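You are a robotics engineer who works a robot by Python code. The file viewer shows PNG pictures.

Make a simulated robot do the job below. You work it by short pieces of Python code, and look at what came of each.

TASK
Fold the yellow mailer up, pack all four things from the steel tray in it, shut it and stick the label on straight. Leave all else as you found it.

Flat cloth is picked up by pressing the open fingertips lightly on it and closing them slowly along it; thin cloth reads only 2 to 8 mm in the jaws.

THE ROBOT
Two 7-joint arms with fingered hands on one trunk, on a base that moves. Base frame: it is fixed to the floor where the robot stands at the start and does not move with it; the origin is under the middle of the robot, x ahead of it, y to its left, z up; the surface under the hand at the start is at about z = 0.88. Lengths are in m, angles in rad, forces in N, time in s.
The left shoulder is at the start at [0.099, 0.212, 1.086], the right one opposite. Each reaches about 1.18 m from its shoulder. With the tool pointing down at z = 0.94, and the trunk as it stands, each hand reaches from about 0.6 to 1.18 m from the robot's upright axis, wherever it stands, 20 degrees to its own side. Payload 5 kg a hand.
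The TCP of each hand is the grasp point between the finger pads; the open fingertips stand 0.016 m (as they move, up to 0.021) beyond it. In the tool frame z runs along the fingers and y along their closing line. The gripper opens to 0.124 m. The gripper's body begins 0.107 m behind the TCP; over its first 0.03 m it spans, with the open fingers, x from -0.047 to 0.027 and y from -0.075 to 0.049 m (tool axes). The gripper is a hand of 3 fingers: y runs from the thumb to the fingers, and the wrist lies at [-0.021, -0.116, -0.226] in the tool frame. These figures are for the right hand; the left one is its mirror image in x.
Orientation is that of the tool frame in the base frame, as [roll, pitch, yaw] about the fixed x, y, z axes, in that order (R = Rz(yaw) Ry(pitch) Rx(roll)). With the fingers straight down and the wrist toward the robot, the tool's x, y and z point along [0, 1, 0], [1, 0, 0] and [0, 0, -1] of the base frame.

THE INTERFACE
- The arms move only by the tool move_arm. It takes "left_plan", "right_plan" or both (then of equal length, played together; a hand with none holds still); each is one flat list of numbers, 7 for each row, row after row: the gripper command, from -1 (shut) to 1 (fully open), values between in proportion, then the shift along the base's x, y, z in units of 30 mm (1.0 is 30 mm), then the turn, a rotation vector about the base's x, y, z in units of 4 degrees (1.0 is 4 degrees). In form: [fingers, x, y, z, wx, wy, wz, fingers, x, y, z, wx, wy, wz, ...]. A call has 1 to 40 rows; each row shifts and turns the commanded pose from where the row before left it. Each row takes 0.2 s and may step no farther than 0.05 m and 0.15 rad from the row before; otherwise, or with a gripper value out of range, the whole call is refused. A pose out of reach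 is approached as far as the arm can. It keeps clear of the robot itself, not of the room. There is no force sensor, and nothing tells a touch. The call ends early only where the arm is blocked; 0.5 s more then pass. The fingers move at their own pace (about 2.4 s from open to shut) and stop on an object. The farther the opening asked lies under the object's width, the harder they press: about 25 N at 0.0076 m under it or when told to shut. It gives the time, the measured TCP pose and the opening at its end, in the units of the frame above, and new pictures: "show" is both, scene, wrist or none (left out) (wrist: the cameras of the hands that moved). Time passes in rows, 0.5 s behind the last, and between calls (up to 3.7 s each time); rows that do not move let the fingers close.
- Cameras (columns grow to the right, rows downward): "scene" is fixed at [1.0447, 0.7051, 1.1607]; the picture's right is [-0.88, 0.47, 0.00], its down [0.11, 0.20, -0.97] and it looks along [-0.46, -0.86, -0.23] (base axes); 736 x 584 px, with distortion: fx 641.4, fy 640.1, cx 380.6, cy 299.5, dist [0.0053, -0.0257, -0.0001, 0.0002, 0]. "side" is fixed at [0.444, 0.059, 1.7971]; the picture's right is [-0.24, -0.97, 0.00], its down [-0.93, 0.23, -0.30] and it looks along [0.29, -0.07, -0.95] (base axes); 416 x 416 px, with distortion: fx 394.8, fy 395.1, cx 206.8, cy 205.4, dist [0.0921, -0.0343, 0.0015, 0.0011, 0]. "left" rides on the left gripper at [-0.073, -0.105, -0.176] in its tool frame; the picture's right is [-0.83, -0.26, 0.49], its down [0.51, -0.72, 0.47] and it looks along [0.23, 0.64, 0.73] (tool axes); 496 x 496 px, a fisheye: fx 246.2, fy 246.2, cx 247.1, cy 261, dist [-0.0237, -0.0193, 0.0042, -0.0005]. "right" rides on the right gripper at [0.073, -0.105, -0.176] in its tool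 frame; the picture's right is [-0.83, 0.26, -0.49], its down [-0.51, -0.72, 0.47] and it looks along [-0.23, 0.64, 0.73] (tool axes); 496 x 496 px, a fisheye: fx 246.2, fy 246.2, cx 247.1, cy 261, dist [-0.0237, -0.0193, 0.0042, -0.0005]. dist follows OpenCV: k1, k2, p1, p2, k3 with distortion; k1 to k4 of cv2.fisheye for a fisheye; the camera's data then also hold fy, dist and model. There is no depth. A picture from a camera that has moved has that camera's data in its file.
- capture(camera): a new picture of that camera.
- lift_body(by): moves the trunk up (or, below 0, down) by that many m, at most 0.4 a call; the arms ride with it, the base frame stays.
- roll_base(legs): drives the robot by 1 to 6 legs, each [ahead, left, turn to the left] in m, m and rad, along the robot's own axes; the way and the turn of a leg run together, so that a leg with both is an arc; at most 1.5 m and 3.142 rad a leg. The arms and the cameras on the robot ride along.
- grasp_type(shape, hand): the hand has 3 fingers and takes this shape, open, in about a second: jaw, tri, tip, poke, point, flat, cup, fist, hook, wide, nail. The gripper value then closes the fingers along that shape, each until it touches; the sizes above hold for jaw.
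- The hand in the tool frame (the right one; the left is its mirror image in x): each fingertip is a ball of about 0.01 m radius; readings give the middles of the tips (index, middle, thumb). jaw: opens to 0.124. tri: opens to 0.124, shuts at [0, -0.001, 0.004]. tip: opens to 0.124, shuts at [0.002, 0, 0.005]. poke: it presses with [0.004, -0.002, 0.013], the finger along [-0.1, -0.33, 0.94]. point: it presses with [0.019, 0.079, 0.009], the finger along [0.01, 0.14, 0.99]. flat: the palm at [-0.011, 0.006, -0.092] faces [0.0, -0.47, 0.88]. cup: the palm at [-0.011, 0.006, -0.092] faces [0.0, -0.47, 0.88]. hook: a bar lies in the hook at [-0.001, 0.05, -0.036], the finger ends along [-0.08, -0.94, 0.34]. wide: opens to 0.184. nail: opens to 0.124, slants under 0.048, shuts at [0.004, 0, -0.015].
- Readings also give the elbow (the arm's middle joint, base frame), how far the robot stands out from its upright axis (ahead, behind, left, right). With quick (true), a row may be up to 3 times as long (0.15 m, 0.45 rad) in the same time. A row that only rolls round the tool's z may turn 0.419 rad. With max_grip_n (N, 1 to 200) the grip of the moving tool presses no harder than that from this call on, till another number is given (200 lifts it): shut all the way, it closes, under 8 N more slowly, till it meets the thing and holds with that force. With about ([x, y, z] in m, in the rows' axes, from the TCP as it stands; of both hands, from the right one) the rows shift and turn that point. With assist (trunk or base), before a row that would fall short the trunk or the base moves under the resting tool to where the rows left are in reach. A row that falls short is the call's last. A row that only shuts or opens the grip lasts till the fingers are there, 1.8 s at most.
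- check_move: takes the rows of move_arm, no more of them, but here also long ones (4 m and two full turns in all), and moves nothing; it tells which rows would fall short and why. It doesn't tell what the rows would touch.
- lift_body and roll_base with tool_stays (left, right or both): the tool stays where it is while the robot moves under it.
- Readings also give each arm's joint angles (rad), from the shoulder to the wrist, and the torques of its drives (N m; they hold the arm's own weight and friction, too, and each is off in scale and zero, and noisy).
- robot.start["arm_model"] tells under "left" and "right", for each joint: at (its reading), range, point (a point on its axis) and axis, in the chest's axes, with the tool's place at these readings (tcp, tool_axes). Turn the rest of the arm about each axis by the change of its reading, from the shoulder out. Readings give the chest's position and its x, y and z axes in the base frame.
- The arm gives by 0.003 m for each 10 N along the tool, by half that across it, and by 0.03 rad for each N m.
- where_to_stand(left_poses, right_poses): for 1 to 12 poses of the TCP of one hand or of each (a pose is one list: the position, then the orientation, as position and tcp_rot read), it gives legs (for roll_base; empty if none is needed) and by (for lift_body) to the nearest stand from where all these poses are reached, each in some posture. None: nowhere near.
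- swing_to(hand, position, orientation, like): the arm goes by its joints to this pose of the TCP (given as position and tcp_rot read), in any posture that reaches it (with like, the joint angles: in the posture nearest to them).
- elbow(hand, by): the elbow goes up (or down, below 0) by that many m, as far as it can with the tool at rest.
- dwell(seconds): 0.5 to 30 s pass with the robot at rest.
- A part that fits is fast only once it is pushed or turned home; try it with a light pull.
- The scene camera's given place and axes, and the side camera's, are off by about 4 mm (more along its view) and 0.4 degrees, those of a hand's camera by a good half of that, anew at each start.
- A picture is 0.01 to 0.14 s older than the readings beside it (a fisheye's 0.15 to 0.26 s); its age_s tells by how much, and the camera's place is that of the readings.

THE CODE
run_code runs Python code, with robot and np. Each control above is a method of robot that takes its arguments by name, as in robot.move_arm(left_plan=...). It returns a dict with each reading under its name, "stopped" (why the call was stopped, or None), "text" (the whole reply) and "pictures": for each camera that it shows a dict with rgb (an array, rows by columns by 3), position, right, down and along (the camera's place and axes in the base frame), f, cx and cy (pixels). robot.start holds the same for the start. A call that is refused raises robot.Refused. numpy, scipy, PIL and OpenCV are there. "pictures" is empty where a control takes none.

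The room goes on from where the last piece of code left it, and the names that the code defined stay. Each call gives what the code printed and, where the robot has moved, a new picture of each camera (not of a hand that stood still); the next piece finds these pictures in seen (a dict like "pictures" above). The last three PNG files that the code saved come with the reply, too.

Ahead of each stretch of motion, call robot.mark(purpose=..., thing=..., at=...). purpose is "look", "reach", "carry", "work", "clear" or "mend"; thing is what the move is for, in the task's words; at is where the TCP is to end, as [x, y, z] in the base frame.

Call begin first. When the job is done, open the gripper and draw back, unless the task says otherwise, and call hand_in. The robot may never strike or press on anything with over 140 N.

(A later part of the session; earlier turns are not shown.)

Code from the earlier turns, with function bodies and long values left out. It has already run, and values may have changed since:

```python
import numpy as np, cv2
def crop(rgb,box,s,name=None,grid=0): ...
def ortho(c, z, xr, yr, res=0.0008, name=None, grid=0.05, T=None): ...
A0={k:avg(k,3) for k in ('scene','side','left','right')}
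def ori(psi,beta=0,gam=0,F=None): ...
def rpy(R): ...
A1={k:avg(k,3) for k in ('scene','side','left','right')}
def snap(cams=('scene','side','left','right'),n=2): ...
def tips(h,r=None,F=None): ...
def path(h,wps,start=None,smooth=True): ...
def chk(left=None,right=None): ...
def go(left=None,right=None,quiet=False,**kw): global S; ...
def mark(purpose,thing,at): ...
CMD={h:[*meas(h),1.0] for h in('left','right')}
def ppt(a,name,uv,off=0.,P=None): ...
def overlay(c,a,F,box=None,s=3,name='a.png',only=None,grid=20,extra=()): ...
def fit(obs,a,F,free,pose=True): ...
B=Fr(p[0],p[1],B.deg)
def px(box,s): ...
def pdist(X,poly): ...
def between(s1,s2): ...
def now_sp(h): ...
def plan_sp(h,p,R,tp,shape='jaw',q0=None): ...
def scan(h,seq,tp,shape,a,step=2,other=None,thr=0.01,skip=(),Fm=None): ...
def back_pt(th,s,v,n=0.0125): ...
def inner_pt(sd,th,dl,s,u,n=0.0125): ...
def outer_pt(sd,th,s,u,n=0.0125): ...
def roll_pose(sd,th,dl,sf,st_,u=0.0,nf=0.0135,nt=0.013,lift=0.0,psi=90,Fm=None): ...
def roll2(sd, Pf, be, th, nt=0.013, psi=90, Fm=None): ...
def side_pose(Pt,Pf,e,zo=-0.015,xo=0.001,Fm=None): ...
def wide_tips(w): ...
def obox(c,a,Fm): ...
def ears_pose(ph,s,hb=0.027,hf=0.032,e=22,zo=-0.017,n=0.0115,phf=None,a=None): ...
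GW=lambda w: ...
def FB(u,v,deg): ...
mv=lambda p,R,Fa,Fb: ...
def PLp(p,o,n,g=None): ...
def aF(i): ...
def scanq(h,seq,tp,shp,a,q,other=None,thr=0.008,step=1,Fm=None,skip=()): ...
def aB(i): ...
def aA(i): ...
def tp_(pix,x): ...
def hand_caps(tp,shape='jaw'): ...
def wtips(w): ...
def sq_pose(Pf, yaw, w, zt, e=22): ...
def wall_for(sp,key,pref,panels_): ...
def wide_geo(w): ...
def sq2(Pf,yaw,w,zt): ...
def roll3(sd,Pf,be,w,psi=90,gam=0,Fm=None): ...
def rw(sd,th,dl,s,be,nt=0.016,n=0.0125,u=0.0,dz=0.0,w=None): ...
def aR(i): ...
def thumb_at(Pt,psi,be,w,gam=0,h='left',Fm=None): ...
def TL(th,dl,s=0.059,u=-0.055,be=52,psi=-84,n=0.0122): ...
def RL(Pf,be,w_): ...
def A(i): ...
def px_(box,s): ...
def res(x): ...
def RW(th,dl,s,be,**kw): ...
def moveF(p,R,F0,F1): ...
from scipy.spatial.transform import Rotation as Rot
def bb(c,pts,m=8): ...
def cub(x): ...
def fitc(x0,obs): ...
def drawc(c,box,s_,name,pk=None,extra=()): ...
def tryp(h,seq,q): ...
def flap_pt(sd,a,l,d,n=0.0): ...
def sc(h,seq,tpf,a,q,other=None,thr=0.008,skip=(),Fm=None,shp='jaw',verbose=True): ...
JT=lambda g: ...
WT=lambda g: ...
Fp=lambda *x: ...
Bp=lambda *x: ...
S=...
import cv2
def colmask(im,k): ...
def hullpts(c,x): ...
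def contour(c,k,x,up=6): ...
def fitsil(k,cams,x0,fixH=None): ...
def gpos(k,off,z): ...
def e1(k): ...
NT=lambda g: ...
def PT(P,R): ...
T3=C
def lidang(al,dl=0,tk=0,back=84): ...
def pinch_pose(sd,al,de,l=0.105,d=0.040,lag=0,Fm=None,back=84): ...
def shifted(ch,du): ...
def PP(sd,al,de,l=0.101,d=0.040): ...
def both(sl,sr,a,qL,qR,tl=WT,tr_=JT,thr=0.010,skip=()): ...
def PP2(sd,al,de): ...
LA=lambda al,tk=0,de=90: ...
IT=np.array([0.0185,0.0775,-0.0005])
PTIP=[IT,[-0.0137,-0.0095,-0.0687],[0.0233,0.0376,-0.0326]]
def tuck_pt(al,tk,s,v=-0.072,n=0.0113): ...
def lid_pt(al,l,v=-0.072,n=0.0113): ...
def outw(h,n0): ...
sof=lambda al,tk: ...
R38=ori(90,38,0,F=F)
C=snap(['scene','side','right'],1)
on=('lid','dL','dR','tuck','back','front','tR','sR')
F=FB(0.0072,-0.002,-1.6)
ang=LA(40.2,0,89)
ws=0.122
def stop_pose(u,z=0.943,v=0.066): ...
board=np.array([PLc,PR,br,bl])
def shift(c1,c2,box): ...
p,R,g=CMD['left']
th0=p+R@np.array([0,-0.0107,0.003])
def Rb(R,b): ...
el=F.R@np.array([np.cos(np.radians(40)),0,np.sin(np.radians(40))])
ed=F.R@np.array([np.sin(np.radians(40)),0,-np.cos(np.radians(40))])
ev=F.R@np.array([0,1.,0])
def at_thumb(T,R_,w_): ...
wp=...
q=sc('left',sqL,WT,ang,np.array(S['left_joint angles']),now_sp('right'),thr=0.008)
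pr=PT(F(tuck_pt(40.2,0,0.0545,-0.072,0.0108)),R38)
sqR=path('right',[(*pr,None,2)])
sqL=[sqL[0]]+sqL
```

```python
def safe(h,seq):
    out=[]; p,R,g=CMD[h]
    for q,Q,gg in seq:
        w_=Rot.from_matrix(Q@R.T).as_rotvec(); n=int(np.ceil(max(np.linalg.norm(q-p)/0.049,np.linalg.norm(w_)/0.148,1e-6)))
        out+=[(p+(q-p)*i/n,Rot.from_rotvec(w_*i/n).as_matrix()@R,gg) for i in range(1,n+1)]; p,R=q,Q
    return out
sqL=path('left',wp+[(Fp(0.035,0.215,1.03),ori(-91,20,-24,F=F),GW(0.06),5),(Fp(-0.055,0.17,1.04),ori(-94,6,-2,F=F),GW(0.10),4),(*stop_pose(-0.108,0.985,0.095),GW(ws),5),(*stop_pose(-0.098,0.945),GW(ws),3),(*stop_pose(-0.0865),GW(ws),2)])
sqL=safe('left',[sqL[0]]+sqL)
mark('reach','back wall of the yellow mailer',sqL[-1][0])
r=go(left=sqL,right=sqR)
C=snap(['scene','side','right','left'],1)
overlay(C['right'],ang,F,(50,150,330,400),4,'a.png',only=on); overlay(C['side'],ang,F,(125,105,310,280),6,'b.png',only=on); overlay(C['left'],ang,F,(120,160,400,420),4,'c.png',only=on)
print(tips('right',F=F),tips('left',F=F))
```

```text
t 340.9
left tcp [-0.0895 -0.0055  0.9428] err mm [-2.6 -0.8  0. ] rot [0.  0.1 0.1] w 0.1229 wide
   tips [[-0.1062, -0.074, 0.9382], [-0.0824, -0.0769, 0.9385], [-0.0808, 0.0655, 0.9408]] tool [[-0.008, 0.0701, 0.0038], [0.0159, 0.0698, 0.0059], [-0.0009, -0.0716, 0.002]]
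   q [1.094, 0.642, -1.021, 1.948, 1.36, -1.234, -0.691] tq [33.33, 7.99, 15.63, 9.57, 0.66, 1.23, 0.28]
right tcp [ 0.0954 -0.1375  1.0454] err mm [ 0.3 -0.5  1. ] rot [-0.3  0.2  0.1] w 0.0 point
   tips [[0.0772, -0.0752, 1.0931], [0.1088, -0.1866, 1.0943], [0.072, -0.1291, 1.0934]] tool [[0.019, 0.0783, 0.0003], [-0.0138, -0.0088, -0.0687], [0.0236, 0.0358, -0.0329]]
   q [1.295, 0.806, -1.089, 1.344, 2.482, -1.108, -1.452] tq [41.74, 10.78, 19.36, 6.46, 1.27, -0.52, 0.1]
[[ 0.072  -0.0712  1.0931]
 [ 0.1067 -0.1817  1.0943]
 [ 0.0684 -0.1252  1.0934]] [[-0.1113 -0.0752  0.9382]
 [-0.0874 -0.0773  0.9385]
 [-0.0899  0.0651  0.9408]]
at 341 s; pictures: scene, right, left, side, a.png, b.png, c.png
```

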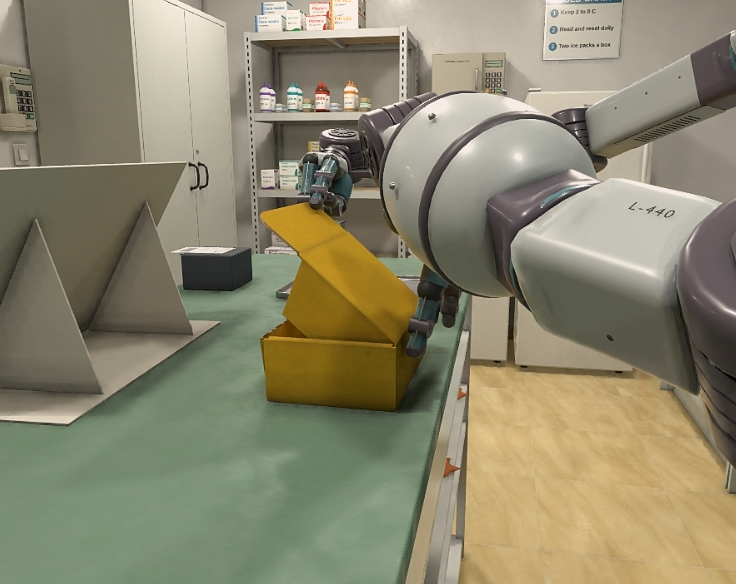

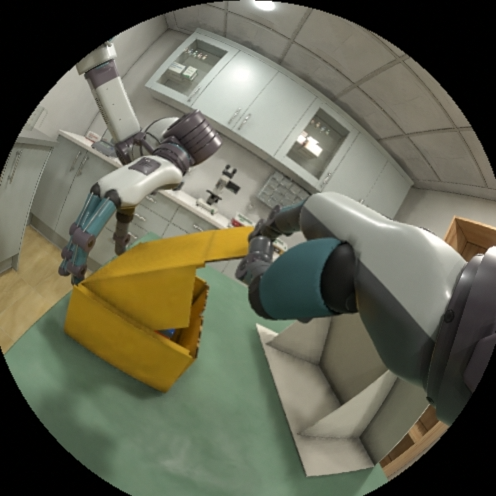

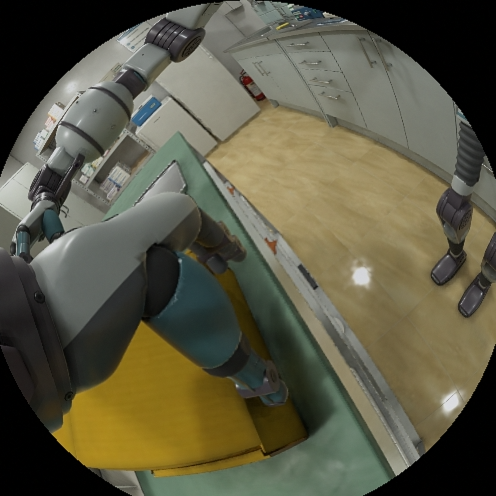

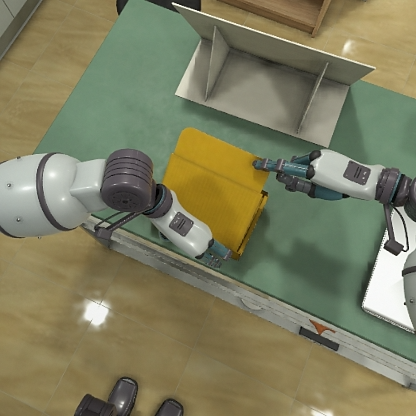

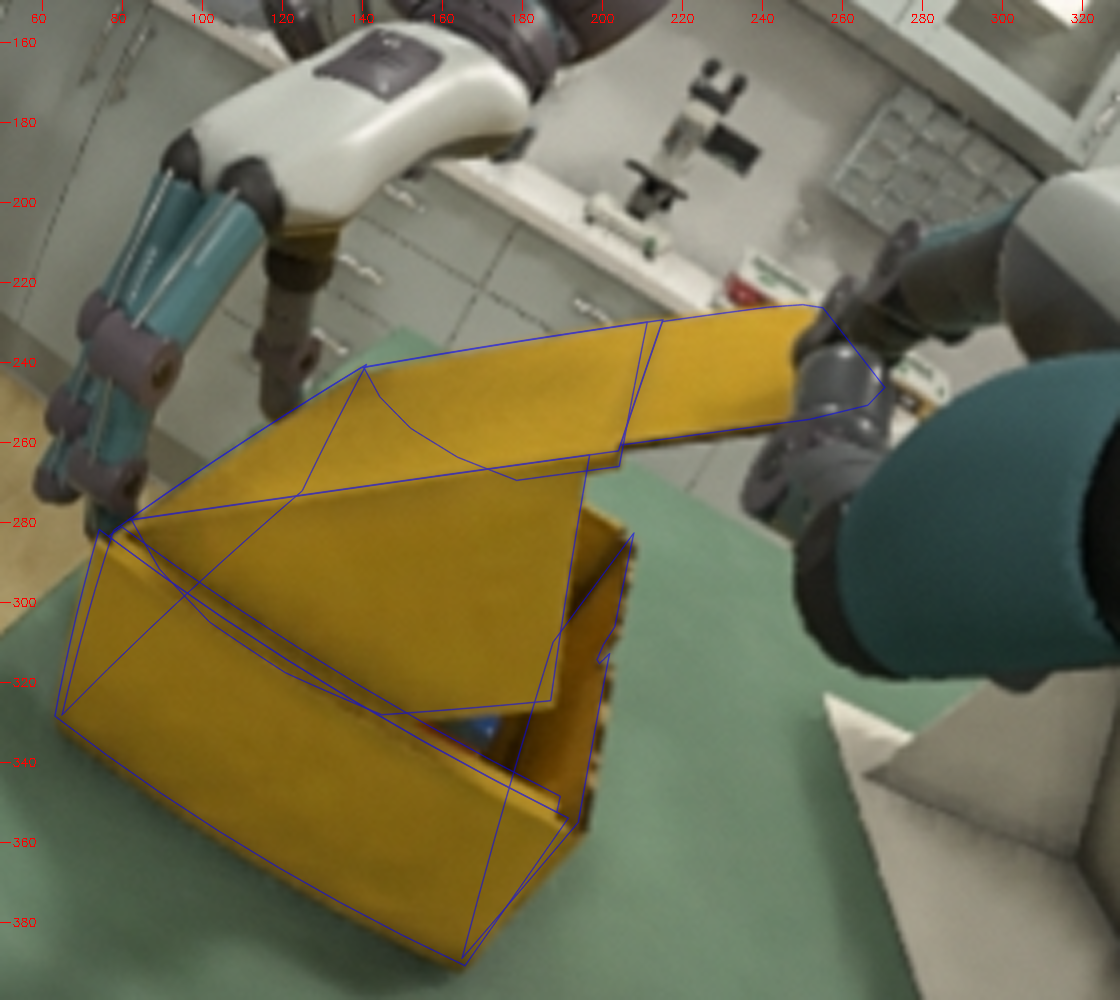

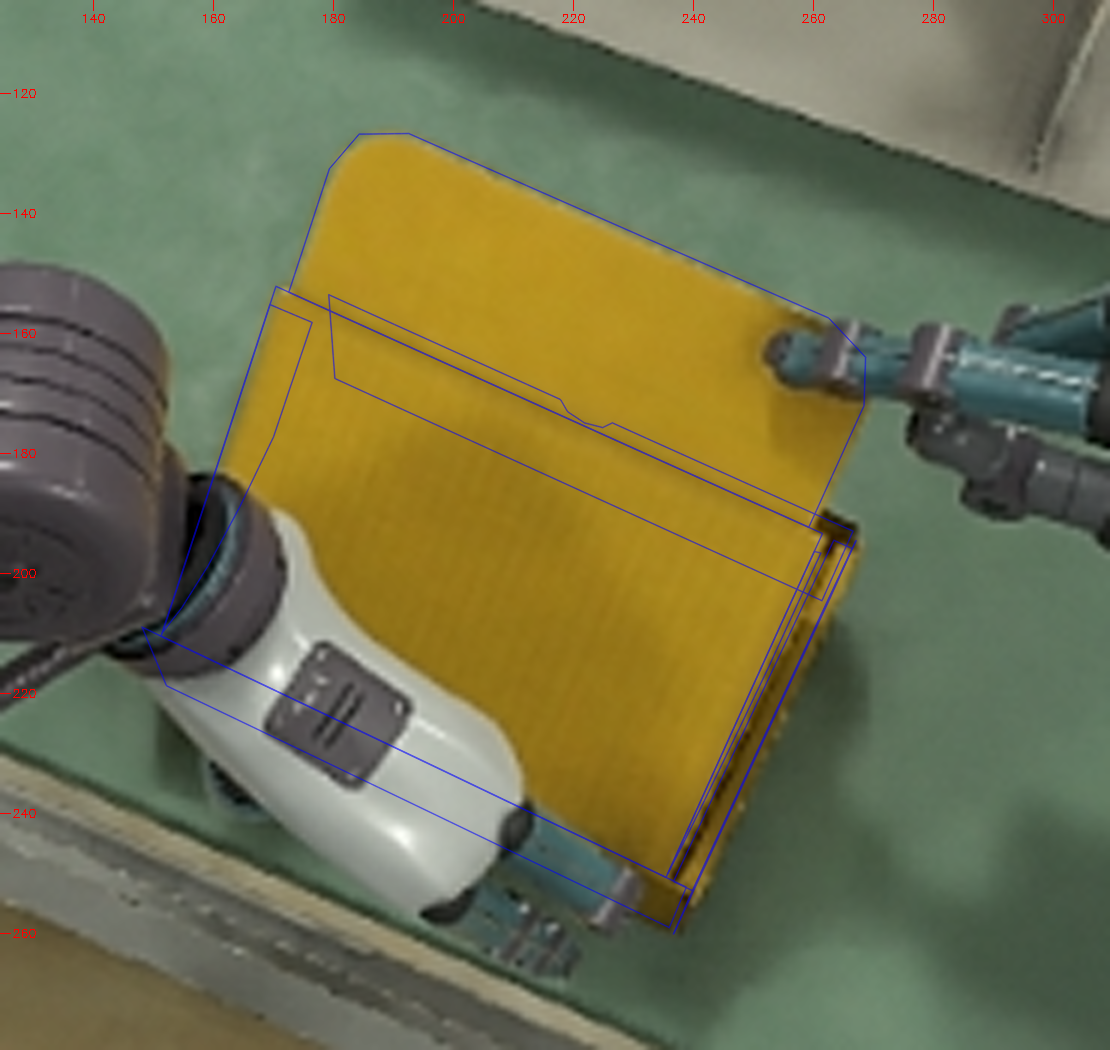

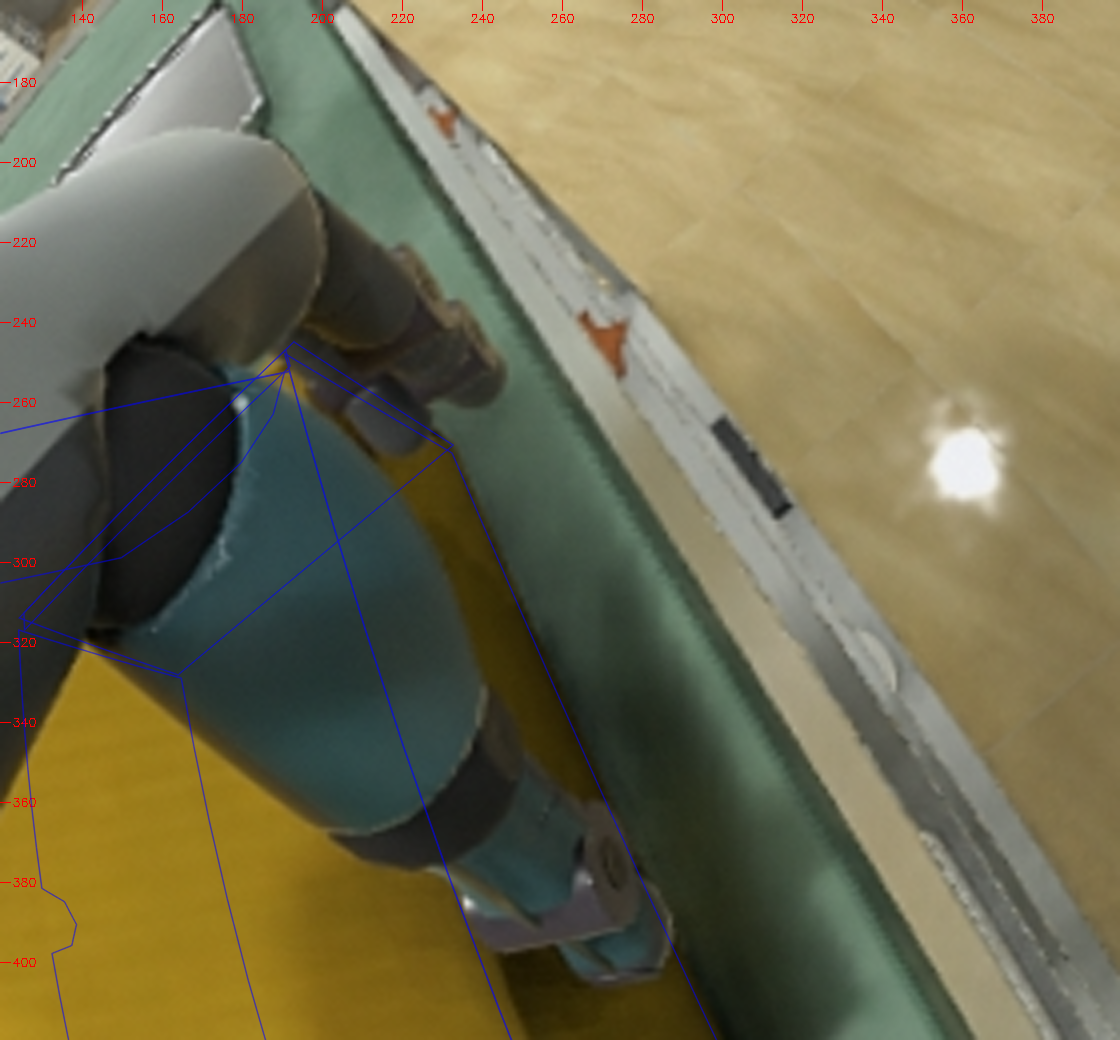

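```python
sof=lambda al,tk:0.0545-0.010*np.radians(tk+(40.3-al))*0.85
TS=[(37.5,3),(35.5,9),(34,18),(33,30),(33,45),(33,60),(33,75),(33,88),(32.5,98),(31,104),(28,105),(24,105),(21.5,105)]
tk_seq=[(*PT(F(tuck_pt(al,tk,sof(al,tk))),R38),1) for al,tk in TS]
mark('work','tuck flap of the mailer lid',tk_seq[-1][0])
r=go(left=path('left',[(*stop_pose(-0.0838),None,2)]),right=tk_seq[:6])
C=snap(['scene','side','right'],1); ang=LA(*TS[5],89)
overlay(C['right'],ang,F,(80,170,330,400),4,'a.png',only=on); overlay(C['scene'],ang,F,(235,185,455,425),4,'c.png',only=on)
print(tips('right',F=F)[0],tuck_pt(*TS[5],sof(*TS[5])))
```

```text
t 342.5
left tcp [-0.0839 -0.0052  0.9425] err mm [ 0.3 -0.4 -0.3] rot [0.  0.  0.1] w 0.1229 wide
   tips [[-0.1006, -0.0737, 0.9378], [-0.0768, -0.0765, 0.9382], [-0.0752, 0.0659, 0.9405]] tool [[-0.008, 0.0701, 0.0038], [0.0159, 0.0698, 0.0059], [-0.0009, -0.0716, 0.002]]
   q [1.101, 0.639, -1.019, 1.941, 1.36, -1.236, -0.695] tq [32.7, 8.18, 15.47, 9.09, 0.53, 1.51, 0.02]
right tcp [ 0.1163 -0.1373  0.9763] err mm [ 0.3  0.2 -0.1] rot [0.1 0.1 0.1] w 0.1191 point
   tips [[0.0995, -0.076, 1.0236], [0.1296, -0.1868, 1.0249], [0.0929, -0.1292, 1.0243]] tool [[0.0175, 0.0773, 0.0005], [-0.0138, -0.0088, -0.0687], [0.0236, 0.0358, -0.0329]]
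   q [1.258, 0.726, -1.101, 1.187, 2.489, -1.152, -1.573] tq [44.49, 11.65, 16.7, 7.76, 1.22, -0.63, 0.0]
[ 0.0944 -0.0714  1.0236] [ 0.0931 -0.072   1.0245]
at 343 s; pictures: scene, right, side, a.png, c.png
```

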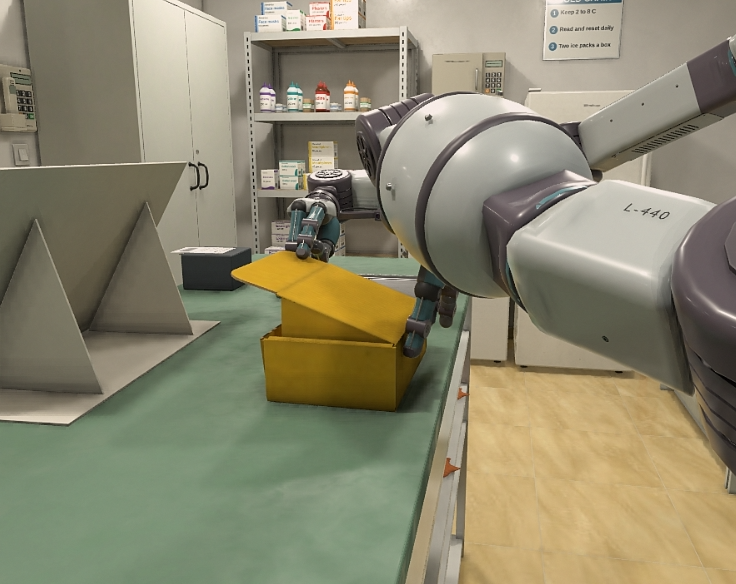

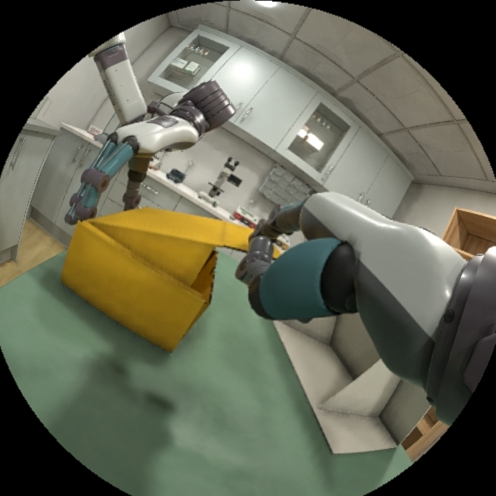

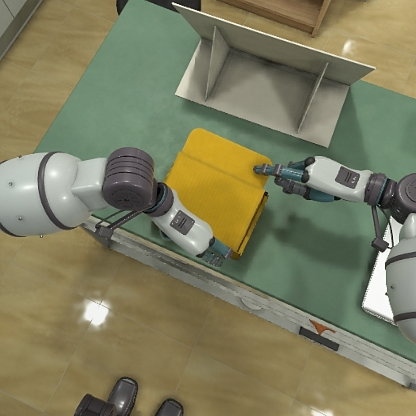

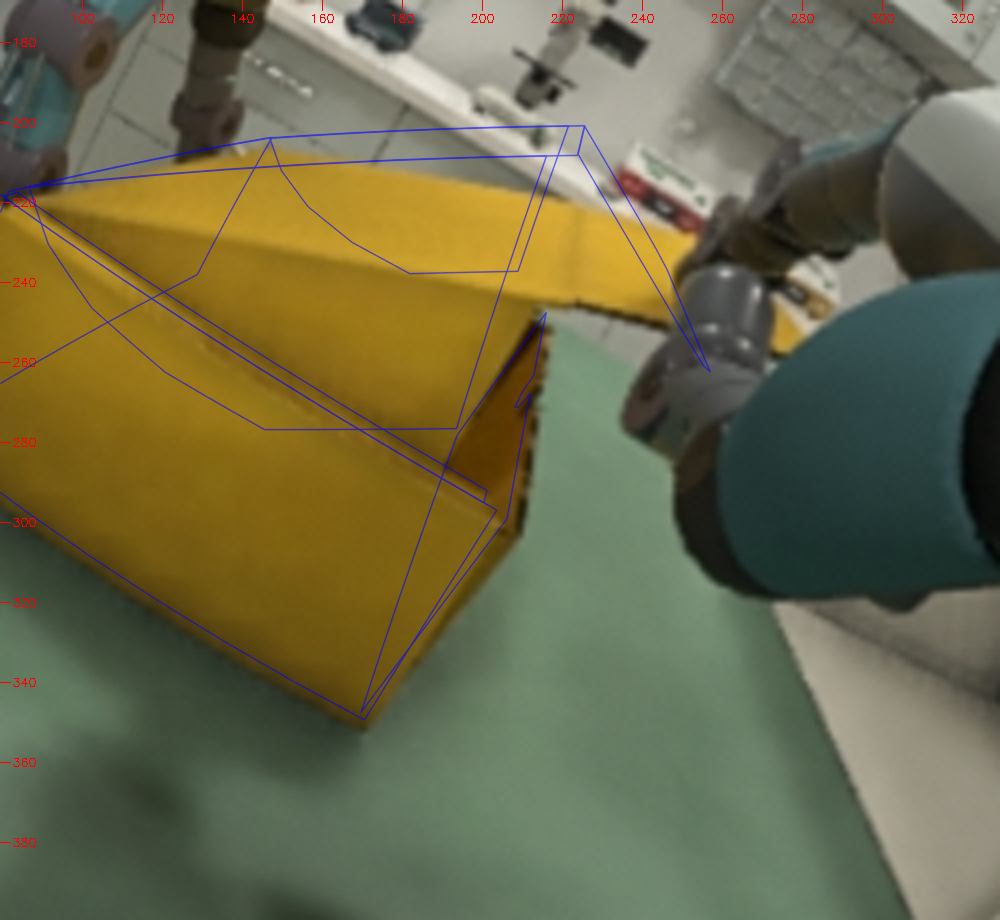

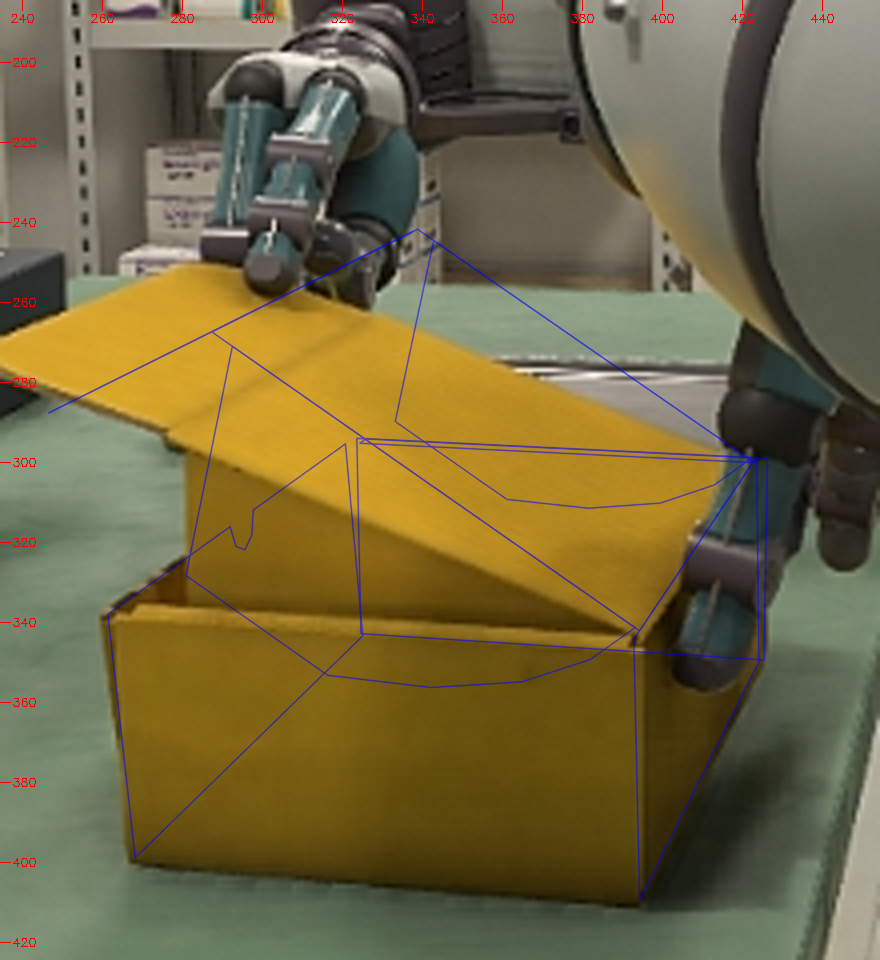

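```python
ang=LA(20,1.5,89)
overlay(C['right'],ang,F,(80,170,330,400),4,'a.png',only=on); overlay(C['scene'],ang,F,(225,185,455,425),4,'c.png',only=on)
TS=[(12,1),(5,1),(0,2),(0,12),(0.3,24),(0.8,36),(1.4,48),(2.6,60),(5,71),(9,80),(15,87),(21,93),(27,97),(31,100),(31,106),(26,106),(21.5,106)]
sof=lambda al,tk:0.0575-0.010*np.radians(tk+(19-al))*0.9
tk_seq=[(*PT(F(tuck_pt(al,tk,sof(al,tk))),R38),1) for al,tk in TS]
print(np.c_[TS,[sof(*t) for t in TS],[tuck_pt(al,tk,sof(al,tk)) for al,tk in TS]].round(4))
q=sc('right',tk_seq,lambda g:PTIP,lambda i:{**LA(*TS[i]),'front':89},np.array(S['right_joint angles']),now_sp('left'),thr=0.012,shp='point',skip=('tuck',))
```

```text
[[ 12.       1.       0.0562   0.1214  -0.072    1.0081]
 [  5.       1.       0.0551   0.1252  -0.072    0.9841]
 [  0.       2.       0.0542   0.126   -0.072    0.9659]
 [  0.      12.       0.0526   0.1253  -0.072    0.9566]
 [  0.3     24.       0.0508   0.1225  -0.072    0.9472]
 [  0.8     36.       0.049    0.118   -0.072    0.9395]
 [  1.4     48.       0.0472   0.1121  -0.072    0.9335]
 [  2.6     60.       0.0455   0.1054  -0.072    0.9307]
 [  5.      71.       0.0441   0.0992  -0.072    0.9332]
 [  9.      80.       0.0434   0.0945  -0.072    0.9416]
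 [ 15.      87.       0.0432   0.0907  -0.072    0.956 ]
 [ 21.      93.       0.0432   0.086   -0.072    0.9703]
 [ 27.      97.       0.0435   0.0813  -0.072    0.9846]
 [ 31.     100.       0.0437   0.0772  -0.072    0.9937]
 [ 31.     106.       0.0427   0.073   -0.072    0.992 ]
 [ 26.     106.       0.0419   0.0754  -0.072    0.98  ]
 [ 21.5    106.       0.0412   0.0767  -0.072    0.9691]]
8 {'th3/sR': 10, 'th3/front': 11, 'th3/feR': 11} 
9 {'th3/sR': 6, 'th3/front': 7, 'th3/feR': 7, 'idx3/front': 8, 'idx2/front': 11} 
10 {'th3/sR': 3, 'idx3/front': 4, 'th3/front': 5, 'th3/feR': 5, 'th3/tR': 5, 'th3/iR': 10} 
11 {'th3/sR': 7, 'idx3/front': 8, 'th3/tR': 9, 'th3/front': 10, 'th3/feR': 12} 
15 {'idx1/lid': 11, 'idx2/lid': 12} 
16 {'idx3/front': 4, 'th3/sR': 5, 'th3/tR': 5, 'th3/front': 8, 'idx1/lid': 8, 'idx2/lid': 9, 'th3/feR': 10, 'th3/iR': 10} 
end q [ 1.19  0.72 -1.1   1.17  2.49 -1.14 -1.65] elbow [-0.29 -0.51  1.12]
at 343 s; pictures: a.png, c.png
```

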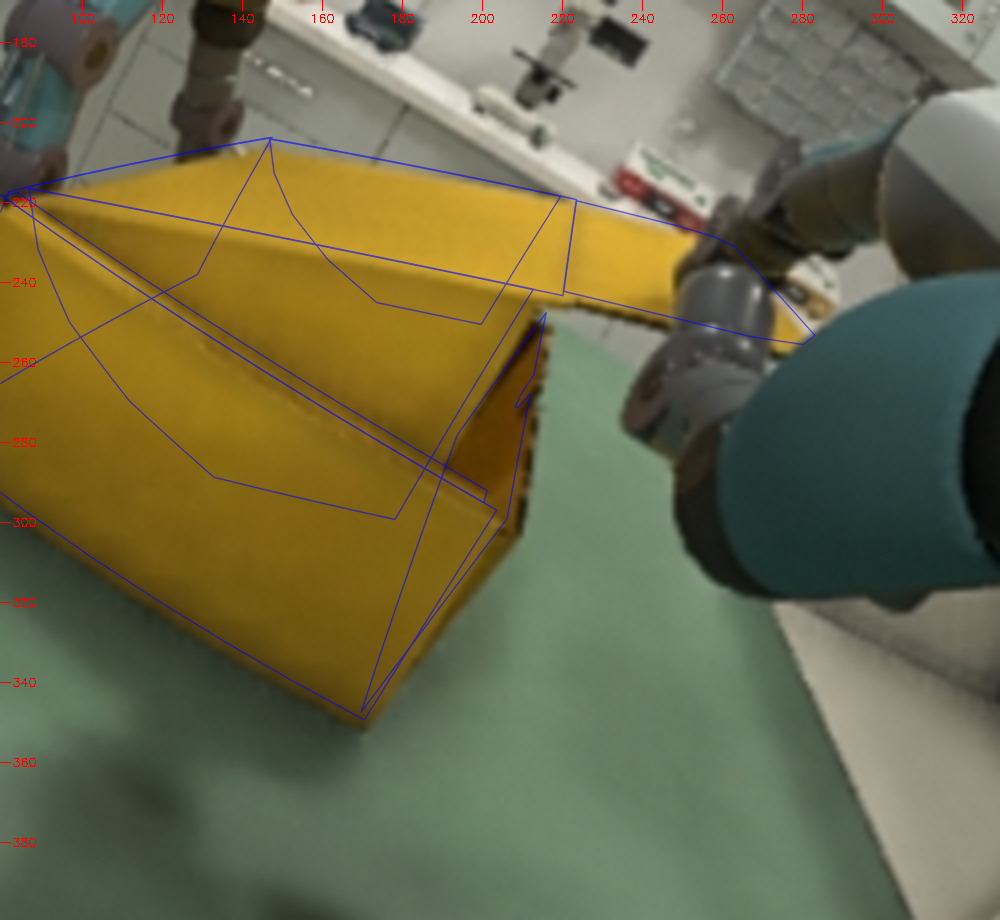

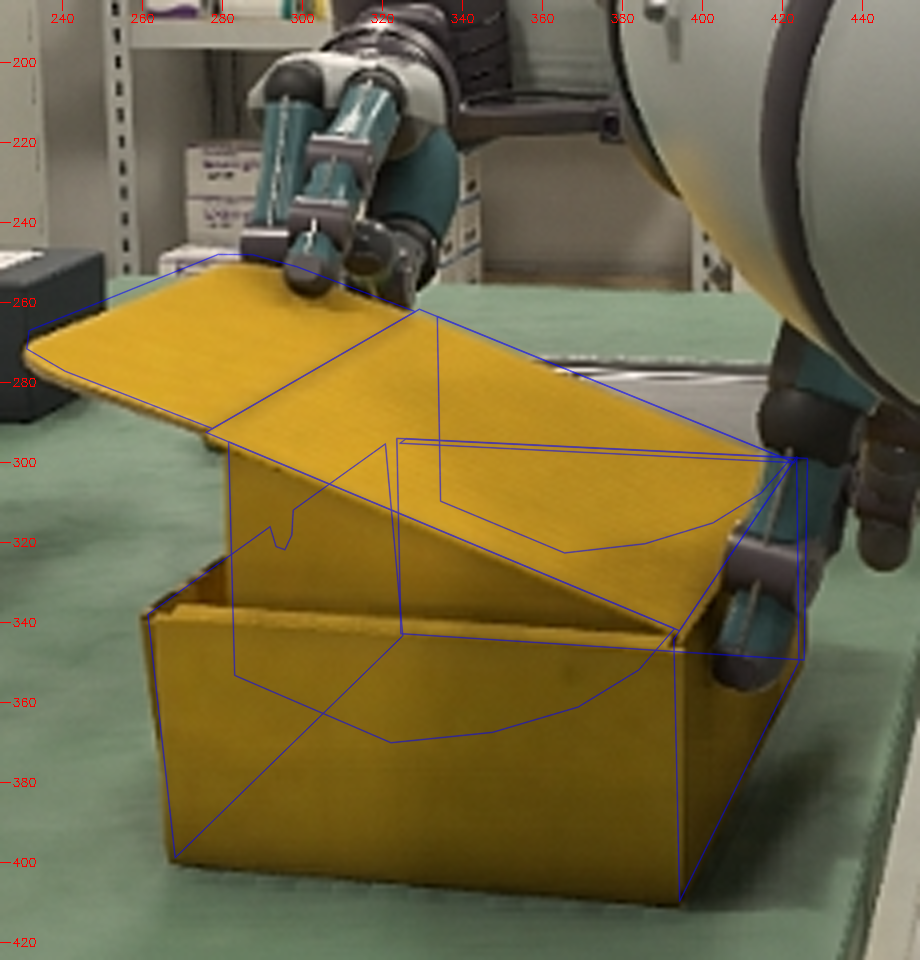

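```python
import inspect
print(S['text'][:1500] if 'text' in S else S.keys())
print(CMD)
print(TS)
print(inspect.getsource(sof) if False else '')
for a,t in TS:
    print(a,t,sof(a,t) if sof.__code__.co_argcount==2 else sof(t))
for s in tk_seq: print(np.round(s[0],4), s[2:], np.round(rpy(s[1]),3))
```

```text
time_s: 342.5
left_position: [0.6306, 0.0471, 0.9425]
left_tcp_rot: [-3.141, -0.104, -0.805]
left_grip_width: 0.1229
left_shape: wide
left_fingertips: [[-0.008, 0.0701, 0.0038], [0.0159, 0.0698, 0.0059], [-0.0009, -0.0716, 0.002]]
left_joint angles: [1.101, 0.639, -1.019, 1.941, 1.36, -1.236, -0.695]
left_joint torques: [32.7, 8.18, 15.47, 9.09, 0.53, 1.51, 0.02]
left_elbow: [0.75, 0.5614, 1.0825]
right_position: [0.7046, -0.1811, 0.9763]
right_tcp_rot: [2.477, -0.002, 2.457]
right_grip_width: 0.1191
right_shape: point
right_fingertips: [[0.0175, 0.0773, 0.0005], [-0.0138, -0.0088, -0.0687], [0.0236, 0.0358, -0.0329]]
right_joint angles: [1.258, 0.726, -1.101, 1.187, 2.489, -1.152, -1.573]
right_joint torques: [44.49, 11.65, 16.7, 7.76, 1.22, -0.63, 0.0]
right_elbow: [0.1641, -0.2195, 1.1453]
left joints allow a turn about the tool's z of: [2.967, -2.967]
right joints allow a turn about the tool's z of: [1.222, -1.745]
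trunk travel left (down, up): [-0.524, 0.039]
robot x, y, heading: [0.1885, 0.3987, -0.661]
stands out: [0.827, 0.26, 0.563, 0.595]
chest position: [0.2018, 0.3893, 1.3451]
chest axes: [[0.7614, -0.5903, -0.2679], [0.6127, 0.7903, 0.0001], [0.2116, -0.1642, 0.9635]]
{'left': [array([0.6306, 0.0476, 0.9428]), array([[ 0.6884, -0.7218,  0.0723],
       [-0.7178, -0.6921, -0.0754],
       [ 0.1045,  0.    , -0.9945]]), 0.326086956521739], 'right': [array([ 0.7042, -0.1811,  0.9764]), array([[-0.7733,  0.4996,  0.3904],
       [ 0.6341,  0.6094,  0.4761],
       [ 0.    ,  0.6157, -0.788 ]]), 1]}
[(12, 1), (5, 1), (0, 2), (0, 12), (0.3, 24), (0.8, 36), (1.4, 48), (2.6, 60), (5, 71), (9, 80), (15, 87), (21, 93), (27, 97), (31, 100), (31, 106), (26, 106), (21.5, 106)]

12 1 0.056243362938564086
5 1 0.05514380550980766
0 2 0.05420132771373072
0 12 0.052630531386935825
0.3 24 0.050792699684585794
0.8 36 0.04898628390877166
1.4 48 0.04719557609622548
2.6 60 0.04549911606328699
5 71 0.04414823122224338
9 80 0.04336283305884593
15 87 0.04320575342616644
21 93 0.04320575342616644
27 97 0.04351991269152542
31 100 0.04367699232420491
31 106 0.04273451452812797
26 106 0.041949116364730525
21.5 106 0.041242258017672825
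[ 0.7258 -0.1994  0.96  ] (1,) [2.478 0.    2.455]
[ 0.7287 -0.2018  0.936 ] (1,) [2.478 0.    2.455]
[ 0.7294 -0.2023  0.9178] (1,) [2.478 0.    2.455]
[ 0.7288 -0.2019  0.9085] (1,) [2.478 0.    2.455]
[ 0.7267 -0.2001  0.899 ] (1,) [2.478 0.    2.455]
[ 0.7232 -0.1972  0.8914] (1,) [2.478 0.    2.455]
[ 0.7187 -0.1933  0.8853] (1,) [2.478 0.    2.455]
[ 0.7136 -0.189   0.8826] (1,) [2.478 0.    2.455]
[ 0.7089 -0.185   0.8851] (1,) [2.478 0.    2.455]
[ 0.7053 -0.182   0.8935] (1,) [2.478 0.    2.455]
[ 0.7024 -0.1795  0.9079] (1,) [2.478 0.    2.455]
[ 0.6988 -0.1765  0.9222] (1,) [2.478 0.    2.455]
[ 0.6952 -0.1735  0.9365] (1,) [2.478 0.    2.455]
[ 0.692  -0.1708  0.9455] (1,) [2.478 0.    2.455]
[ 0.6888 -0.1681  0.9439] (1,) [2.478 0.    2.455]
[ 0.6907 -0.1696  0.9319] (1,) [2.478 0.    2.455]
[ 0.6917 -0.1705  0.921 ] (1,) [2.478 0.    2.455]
at 343 s; pictures: none, as the robot has not moved
```

```python
C=snap(['scene','side','right','left'],'cur') if False else None
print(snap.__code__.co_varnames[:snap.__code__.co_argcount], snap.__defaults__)
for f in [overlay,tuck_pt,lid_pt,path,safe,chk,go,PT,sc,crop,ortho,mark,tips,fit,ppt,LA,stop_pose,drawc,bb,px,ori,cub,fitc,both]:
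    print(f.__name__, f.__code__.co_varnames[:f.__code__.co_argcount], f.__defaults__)
print(IT, PTIP)
import os
print(os.listdir('/workdir/runs/start0')[-20:])
```

```text
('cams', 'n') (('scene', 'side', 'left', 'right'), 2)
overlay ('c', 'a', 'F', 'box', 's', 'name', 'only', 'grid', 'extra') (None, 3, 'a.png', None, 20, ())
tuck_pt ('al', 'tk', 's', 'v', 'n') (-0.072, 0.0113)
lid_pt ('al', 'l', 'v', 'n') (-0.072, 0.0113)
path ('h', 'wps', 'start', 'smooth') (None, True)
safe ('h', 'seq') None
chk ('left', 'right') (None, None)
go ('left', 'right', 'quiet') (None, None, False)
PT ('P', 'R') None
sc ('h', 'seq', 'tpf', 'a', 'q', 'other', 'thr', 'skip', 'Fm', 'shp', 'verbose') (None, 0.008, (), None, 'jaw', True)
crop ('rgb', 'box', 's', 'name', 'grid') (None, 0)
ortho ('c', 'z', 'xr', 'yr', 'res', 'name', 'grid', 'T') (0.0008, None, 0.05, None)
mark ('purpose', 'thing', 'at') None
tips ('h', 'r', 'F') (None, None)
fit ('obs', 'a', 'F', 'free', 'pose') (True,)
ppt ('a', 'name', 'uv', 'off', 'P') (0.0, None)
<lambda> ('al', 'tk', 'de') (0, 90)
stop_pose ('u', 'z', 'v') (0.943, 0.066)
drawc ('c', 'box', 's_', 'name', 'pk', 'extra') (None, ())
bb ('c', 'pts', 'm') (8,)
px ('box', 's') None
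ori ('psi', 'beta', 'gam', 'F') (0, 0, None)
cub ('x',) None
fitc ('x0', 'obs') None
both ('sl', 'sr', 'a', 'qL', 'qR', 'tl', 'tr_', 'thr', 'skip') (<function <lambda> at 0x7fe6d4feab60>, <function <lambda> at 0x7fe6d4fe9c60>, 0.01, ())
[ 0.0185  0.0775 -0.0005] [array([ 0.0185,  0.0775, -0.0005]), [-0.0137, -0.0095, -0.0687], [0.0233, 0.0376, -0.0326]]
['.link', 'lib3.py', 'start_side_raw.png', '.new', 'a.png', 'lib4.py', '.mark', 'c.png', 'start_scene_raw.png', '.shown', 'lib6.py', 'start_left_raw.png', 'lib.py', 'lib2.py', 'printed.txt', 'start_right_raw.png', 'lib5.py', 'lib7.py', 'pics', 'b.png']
at 343 s; pictures: none, as the robot has not moved
```

```python
C=snap(('scene','side','right'))
print(type(C), C.keys())
print(tips('right',F=F))
import PIL.Image as Image
Image.fromarray(C['scene']['rgb']).resize((1104,876)).save('a.png')
Image.fromarray(C['right']['rgb']).resize((992,992)).save('b.png')
Image.fromarray(C['side']['rgb']).resize((832,832)).save('c.png')
print(on)
```

```text
<class 'dict'> dict_keys(['scene', 'side', 'right'])
[[ 0.0944 -0.0714  1.0236]
 [ 0.1275 -0.1813  1.0249]
 [ 0.0892 -0.1247  1.0243]]
('lid', 'dL', 'dR', 'tuck', 'back', 'front', 'tR', 'sR')
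at 343 s; pictures: a.png, b.png, c.png
```

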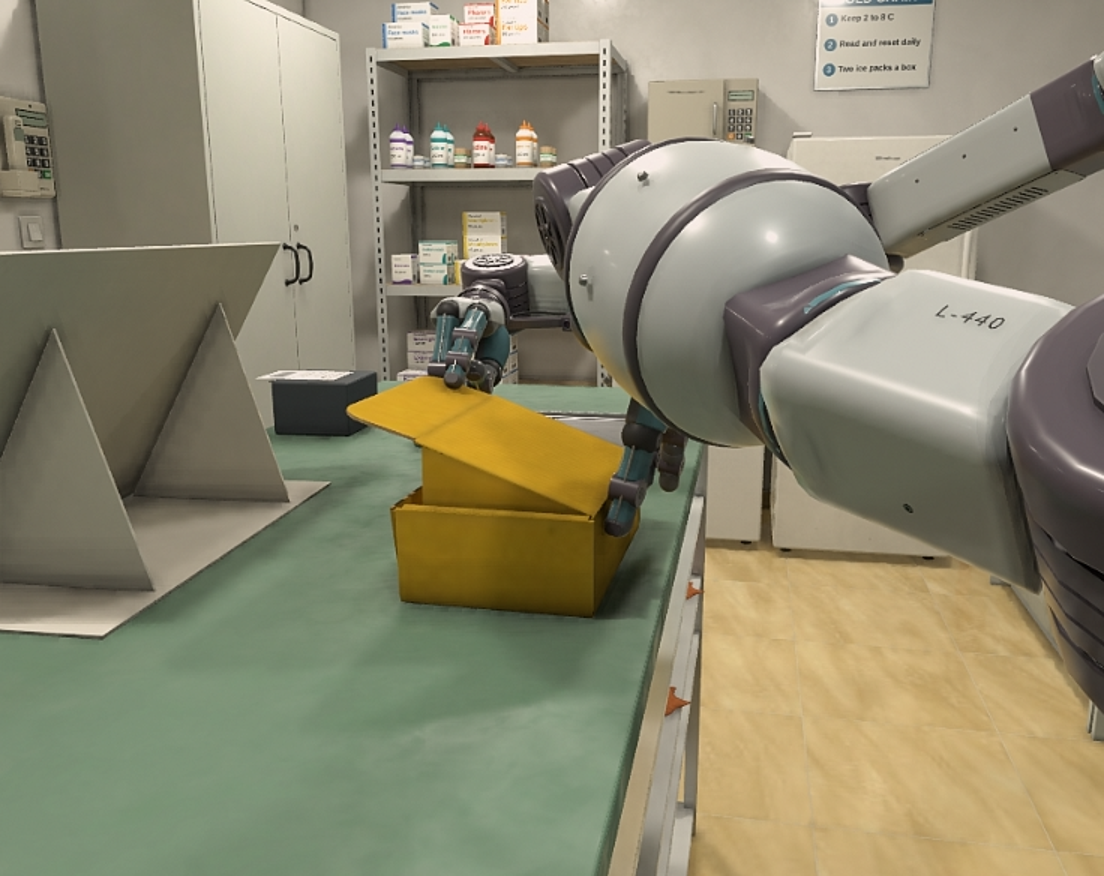

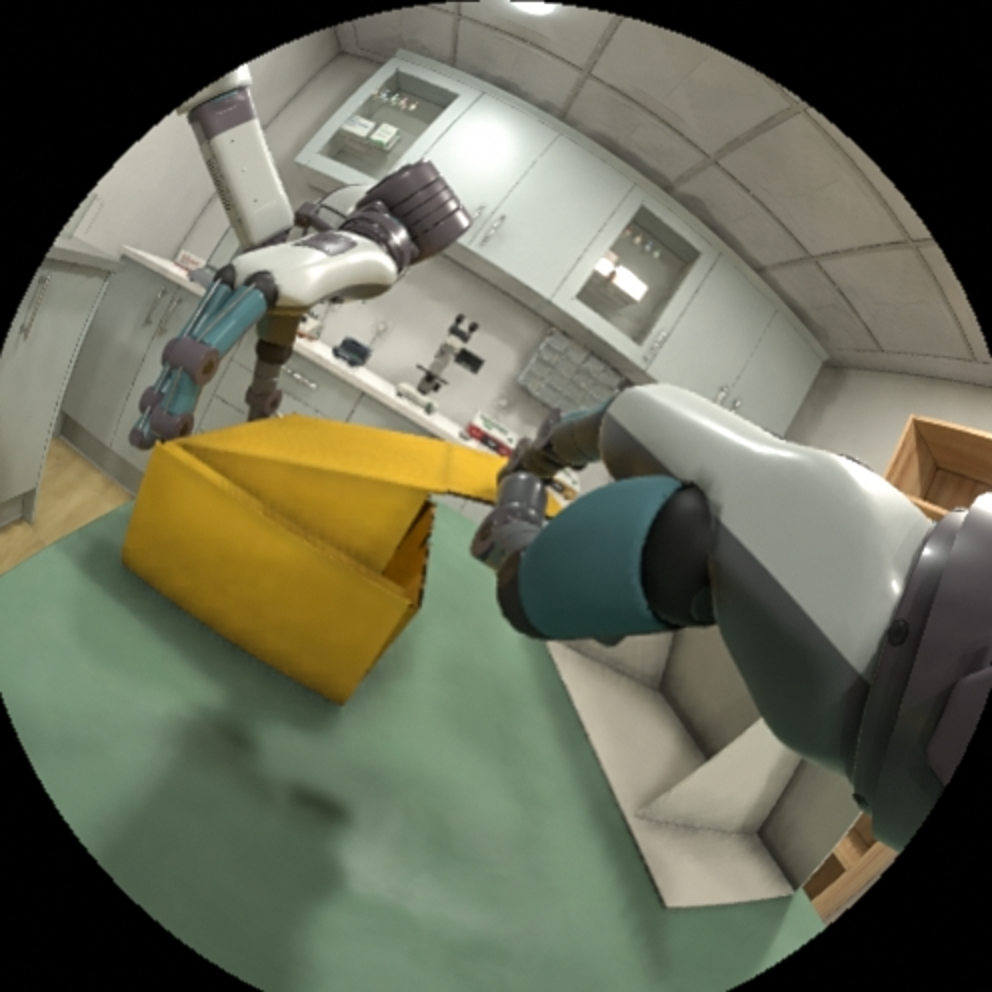

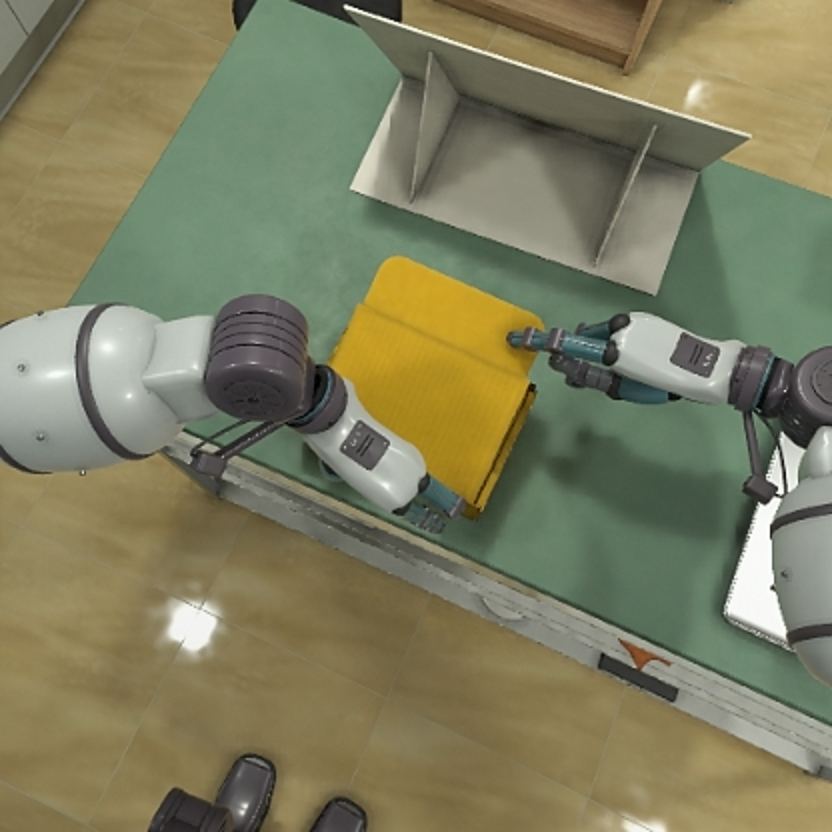

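```python
p0=tuck_pt(19.5,1.5,0.033); p1=tuck_pt(19.5,1.5,0.0575)
print(p0,p1, CMD['right'][0]+CMD['right'][1]@IT)
def tp(al,tk,s,n=0.0113,v=-0.072): return PT(tuck_pt(al,tk,s,v,n),R38)
print(tp(12,1,sof(12,1)), tk_seq[0])
seq=[(tp(19.5,1.5,0.040,0.0155),R38,1),(tp(19.5,1.5,0.0565,0.0155),R38,1),(tp(18,1.5,0.0572),R38,1)]+list(tk_seq[:7])
seq=safe('right',seq)
print(len(seq))
r=chk(right=seq); print(r if not isinstance(r,dict) else r.get('text'))
```

```text
[ 0.0911 -0.072   1.0253] [ 0.1144 -0.072   1.0329] [ 0.7284 -0.1224  1.0245]
(array([ 0.0972, -0.1307,  0.96  ]), array([[-0.7733,  0.4996,  0.3904],
       [ 0.6341,  0.6094,  0.4761],
       [ 0.    ,  0.6157, -0.788 ]])) (array([ 0.7258, -0.1994,  0.96  ]), array([[-0.7733,  0.4996,  0.3904],
       [ 0.6341,  0.6094,  0.4761],
       [ 0.    ,  0.6157, -0.788 ]]), 1)
Traceback (most recent call last):
  File "code183", line 6, in <module>
    seq=safe('right',seq)
  File "code177", line 4, in safe
    w_=Rot.from_matrix(Q@R.T).as_rotvec(); n=int(np.ceil(max(np.linalg.norm(q-p)/0.049,np.linalg.norm(w_)/0.148,1e-6)))
                                                                            ~^~
ValueError: setting an array element with a sequence. The requested array has an inhomogeneous shape after 2 dimensions. The detected shape was (2, 3) + inhomogeneous part.
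at 343 s; pictures: none, as the robot has not moved
```

```python
def tp(al,tk,s,n=0.0113,v=-0.072,R=None):
    R=R38 if R is None else R
    p=tuck_pt(al,tk,s,v,n)
    return PT(Fp(*p),R)[0]
print(tp(12,1,sof(12,1)), tk_seq[0][0])
seq=[(tp(19.5,1.5,0.040,0.0155),R38,1),(tp(19.5,1.5,0.0565,0.0155),R38,1),(tp(18,1.5,0.0572),R38,1)]+list(tk_seq[:7])
seq=safe('right',seq)
print(len(seq))
r=chk(right=seq); print(r if not isinstance(r,dict) else r.get('text'))
```

```text
[ 0.7258 -0.1994  0.96  ] [ 0.7258 -0.1994  0.96  ]
10
check: every row is in reach
right fingertips at the last pose, as now bent (base frame): [[0.743, -0.135, 0.933], [0.697, -0.241, 0.934], [0.706, -0.172, 0.934]]
every row is in reach
right fingertips at the last pose, as now bent (base frame): [[0.743, -0.135, 0.933], [0.697, -0.241, 0.934], [0.706, -0.172, 0.934]]
at 343 s; pictures: scene, side
```

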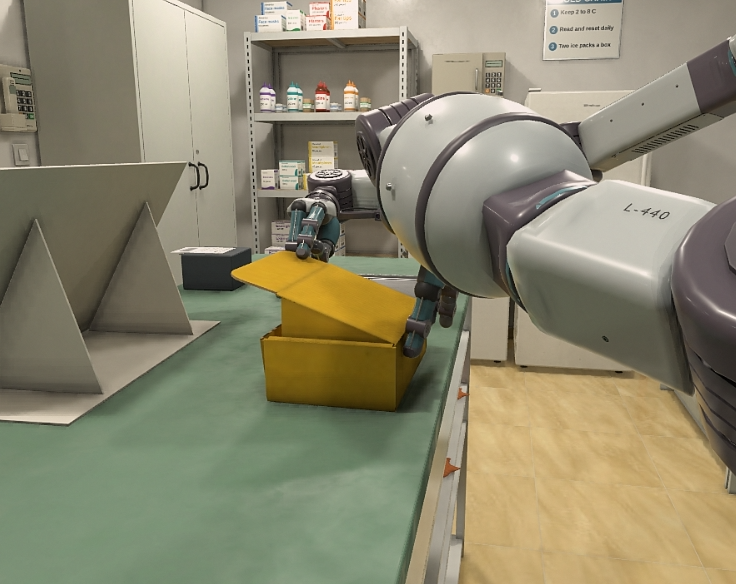

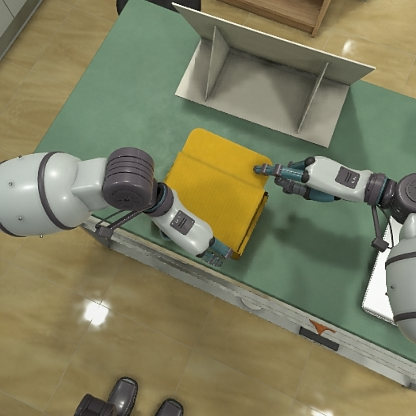

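```python
mark('work','yellow mailer: tuck of the lid',seq[-1][0])
go(right=seq)
print(tips('right',F=F))
C=snap(('scene','side','right'))
ang=LA(1.4,48,89)
overlay(C['scene'],ang,F,(200,220,460,430),4,'a.png',only=on)
overlay(C['right'],ang,F,(30,150,330,400),4,'b.png',only=on)
```

```text
t 345.1
right tcp [ 0.135  -0.1375  0.8876] err mm [0.  0.6 2.3] rot [ 0.8  0.5 -0.3] w 0.0 point
   tips [[0.1182, -0.0757, 0.9388], [0.1483, -0.1877, 0.9355], [0.1119, -0.1298, 0.9359]] tool [[0.0183, 0.0799, -0.0012], [-0.0138, -0.0088, -0.0687], [0.0236, 0.0358, -0.0329]]
   q [1.183, 0.586, -1.028, 0.929, 2.435, -1.255, -1.707] tq [39.8, 11.55, 11.0, 7.19, -0.4, -1.54, -0.24]
[[ 0.113  -0.0706  0.9388]
 [ 0.1462 -0.1817  0.9355]
 [ 0.1083 -0.1249  0.9359]]
at 345 s; pictures: scene, right, side, a.png, b.png
```

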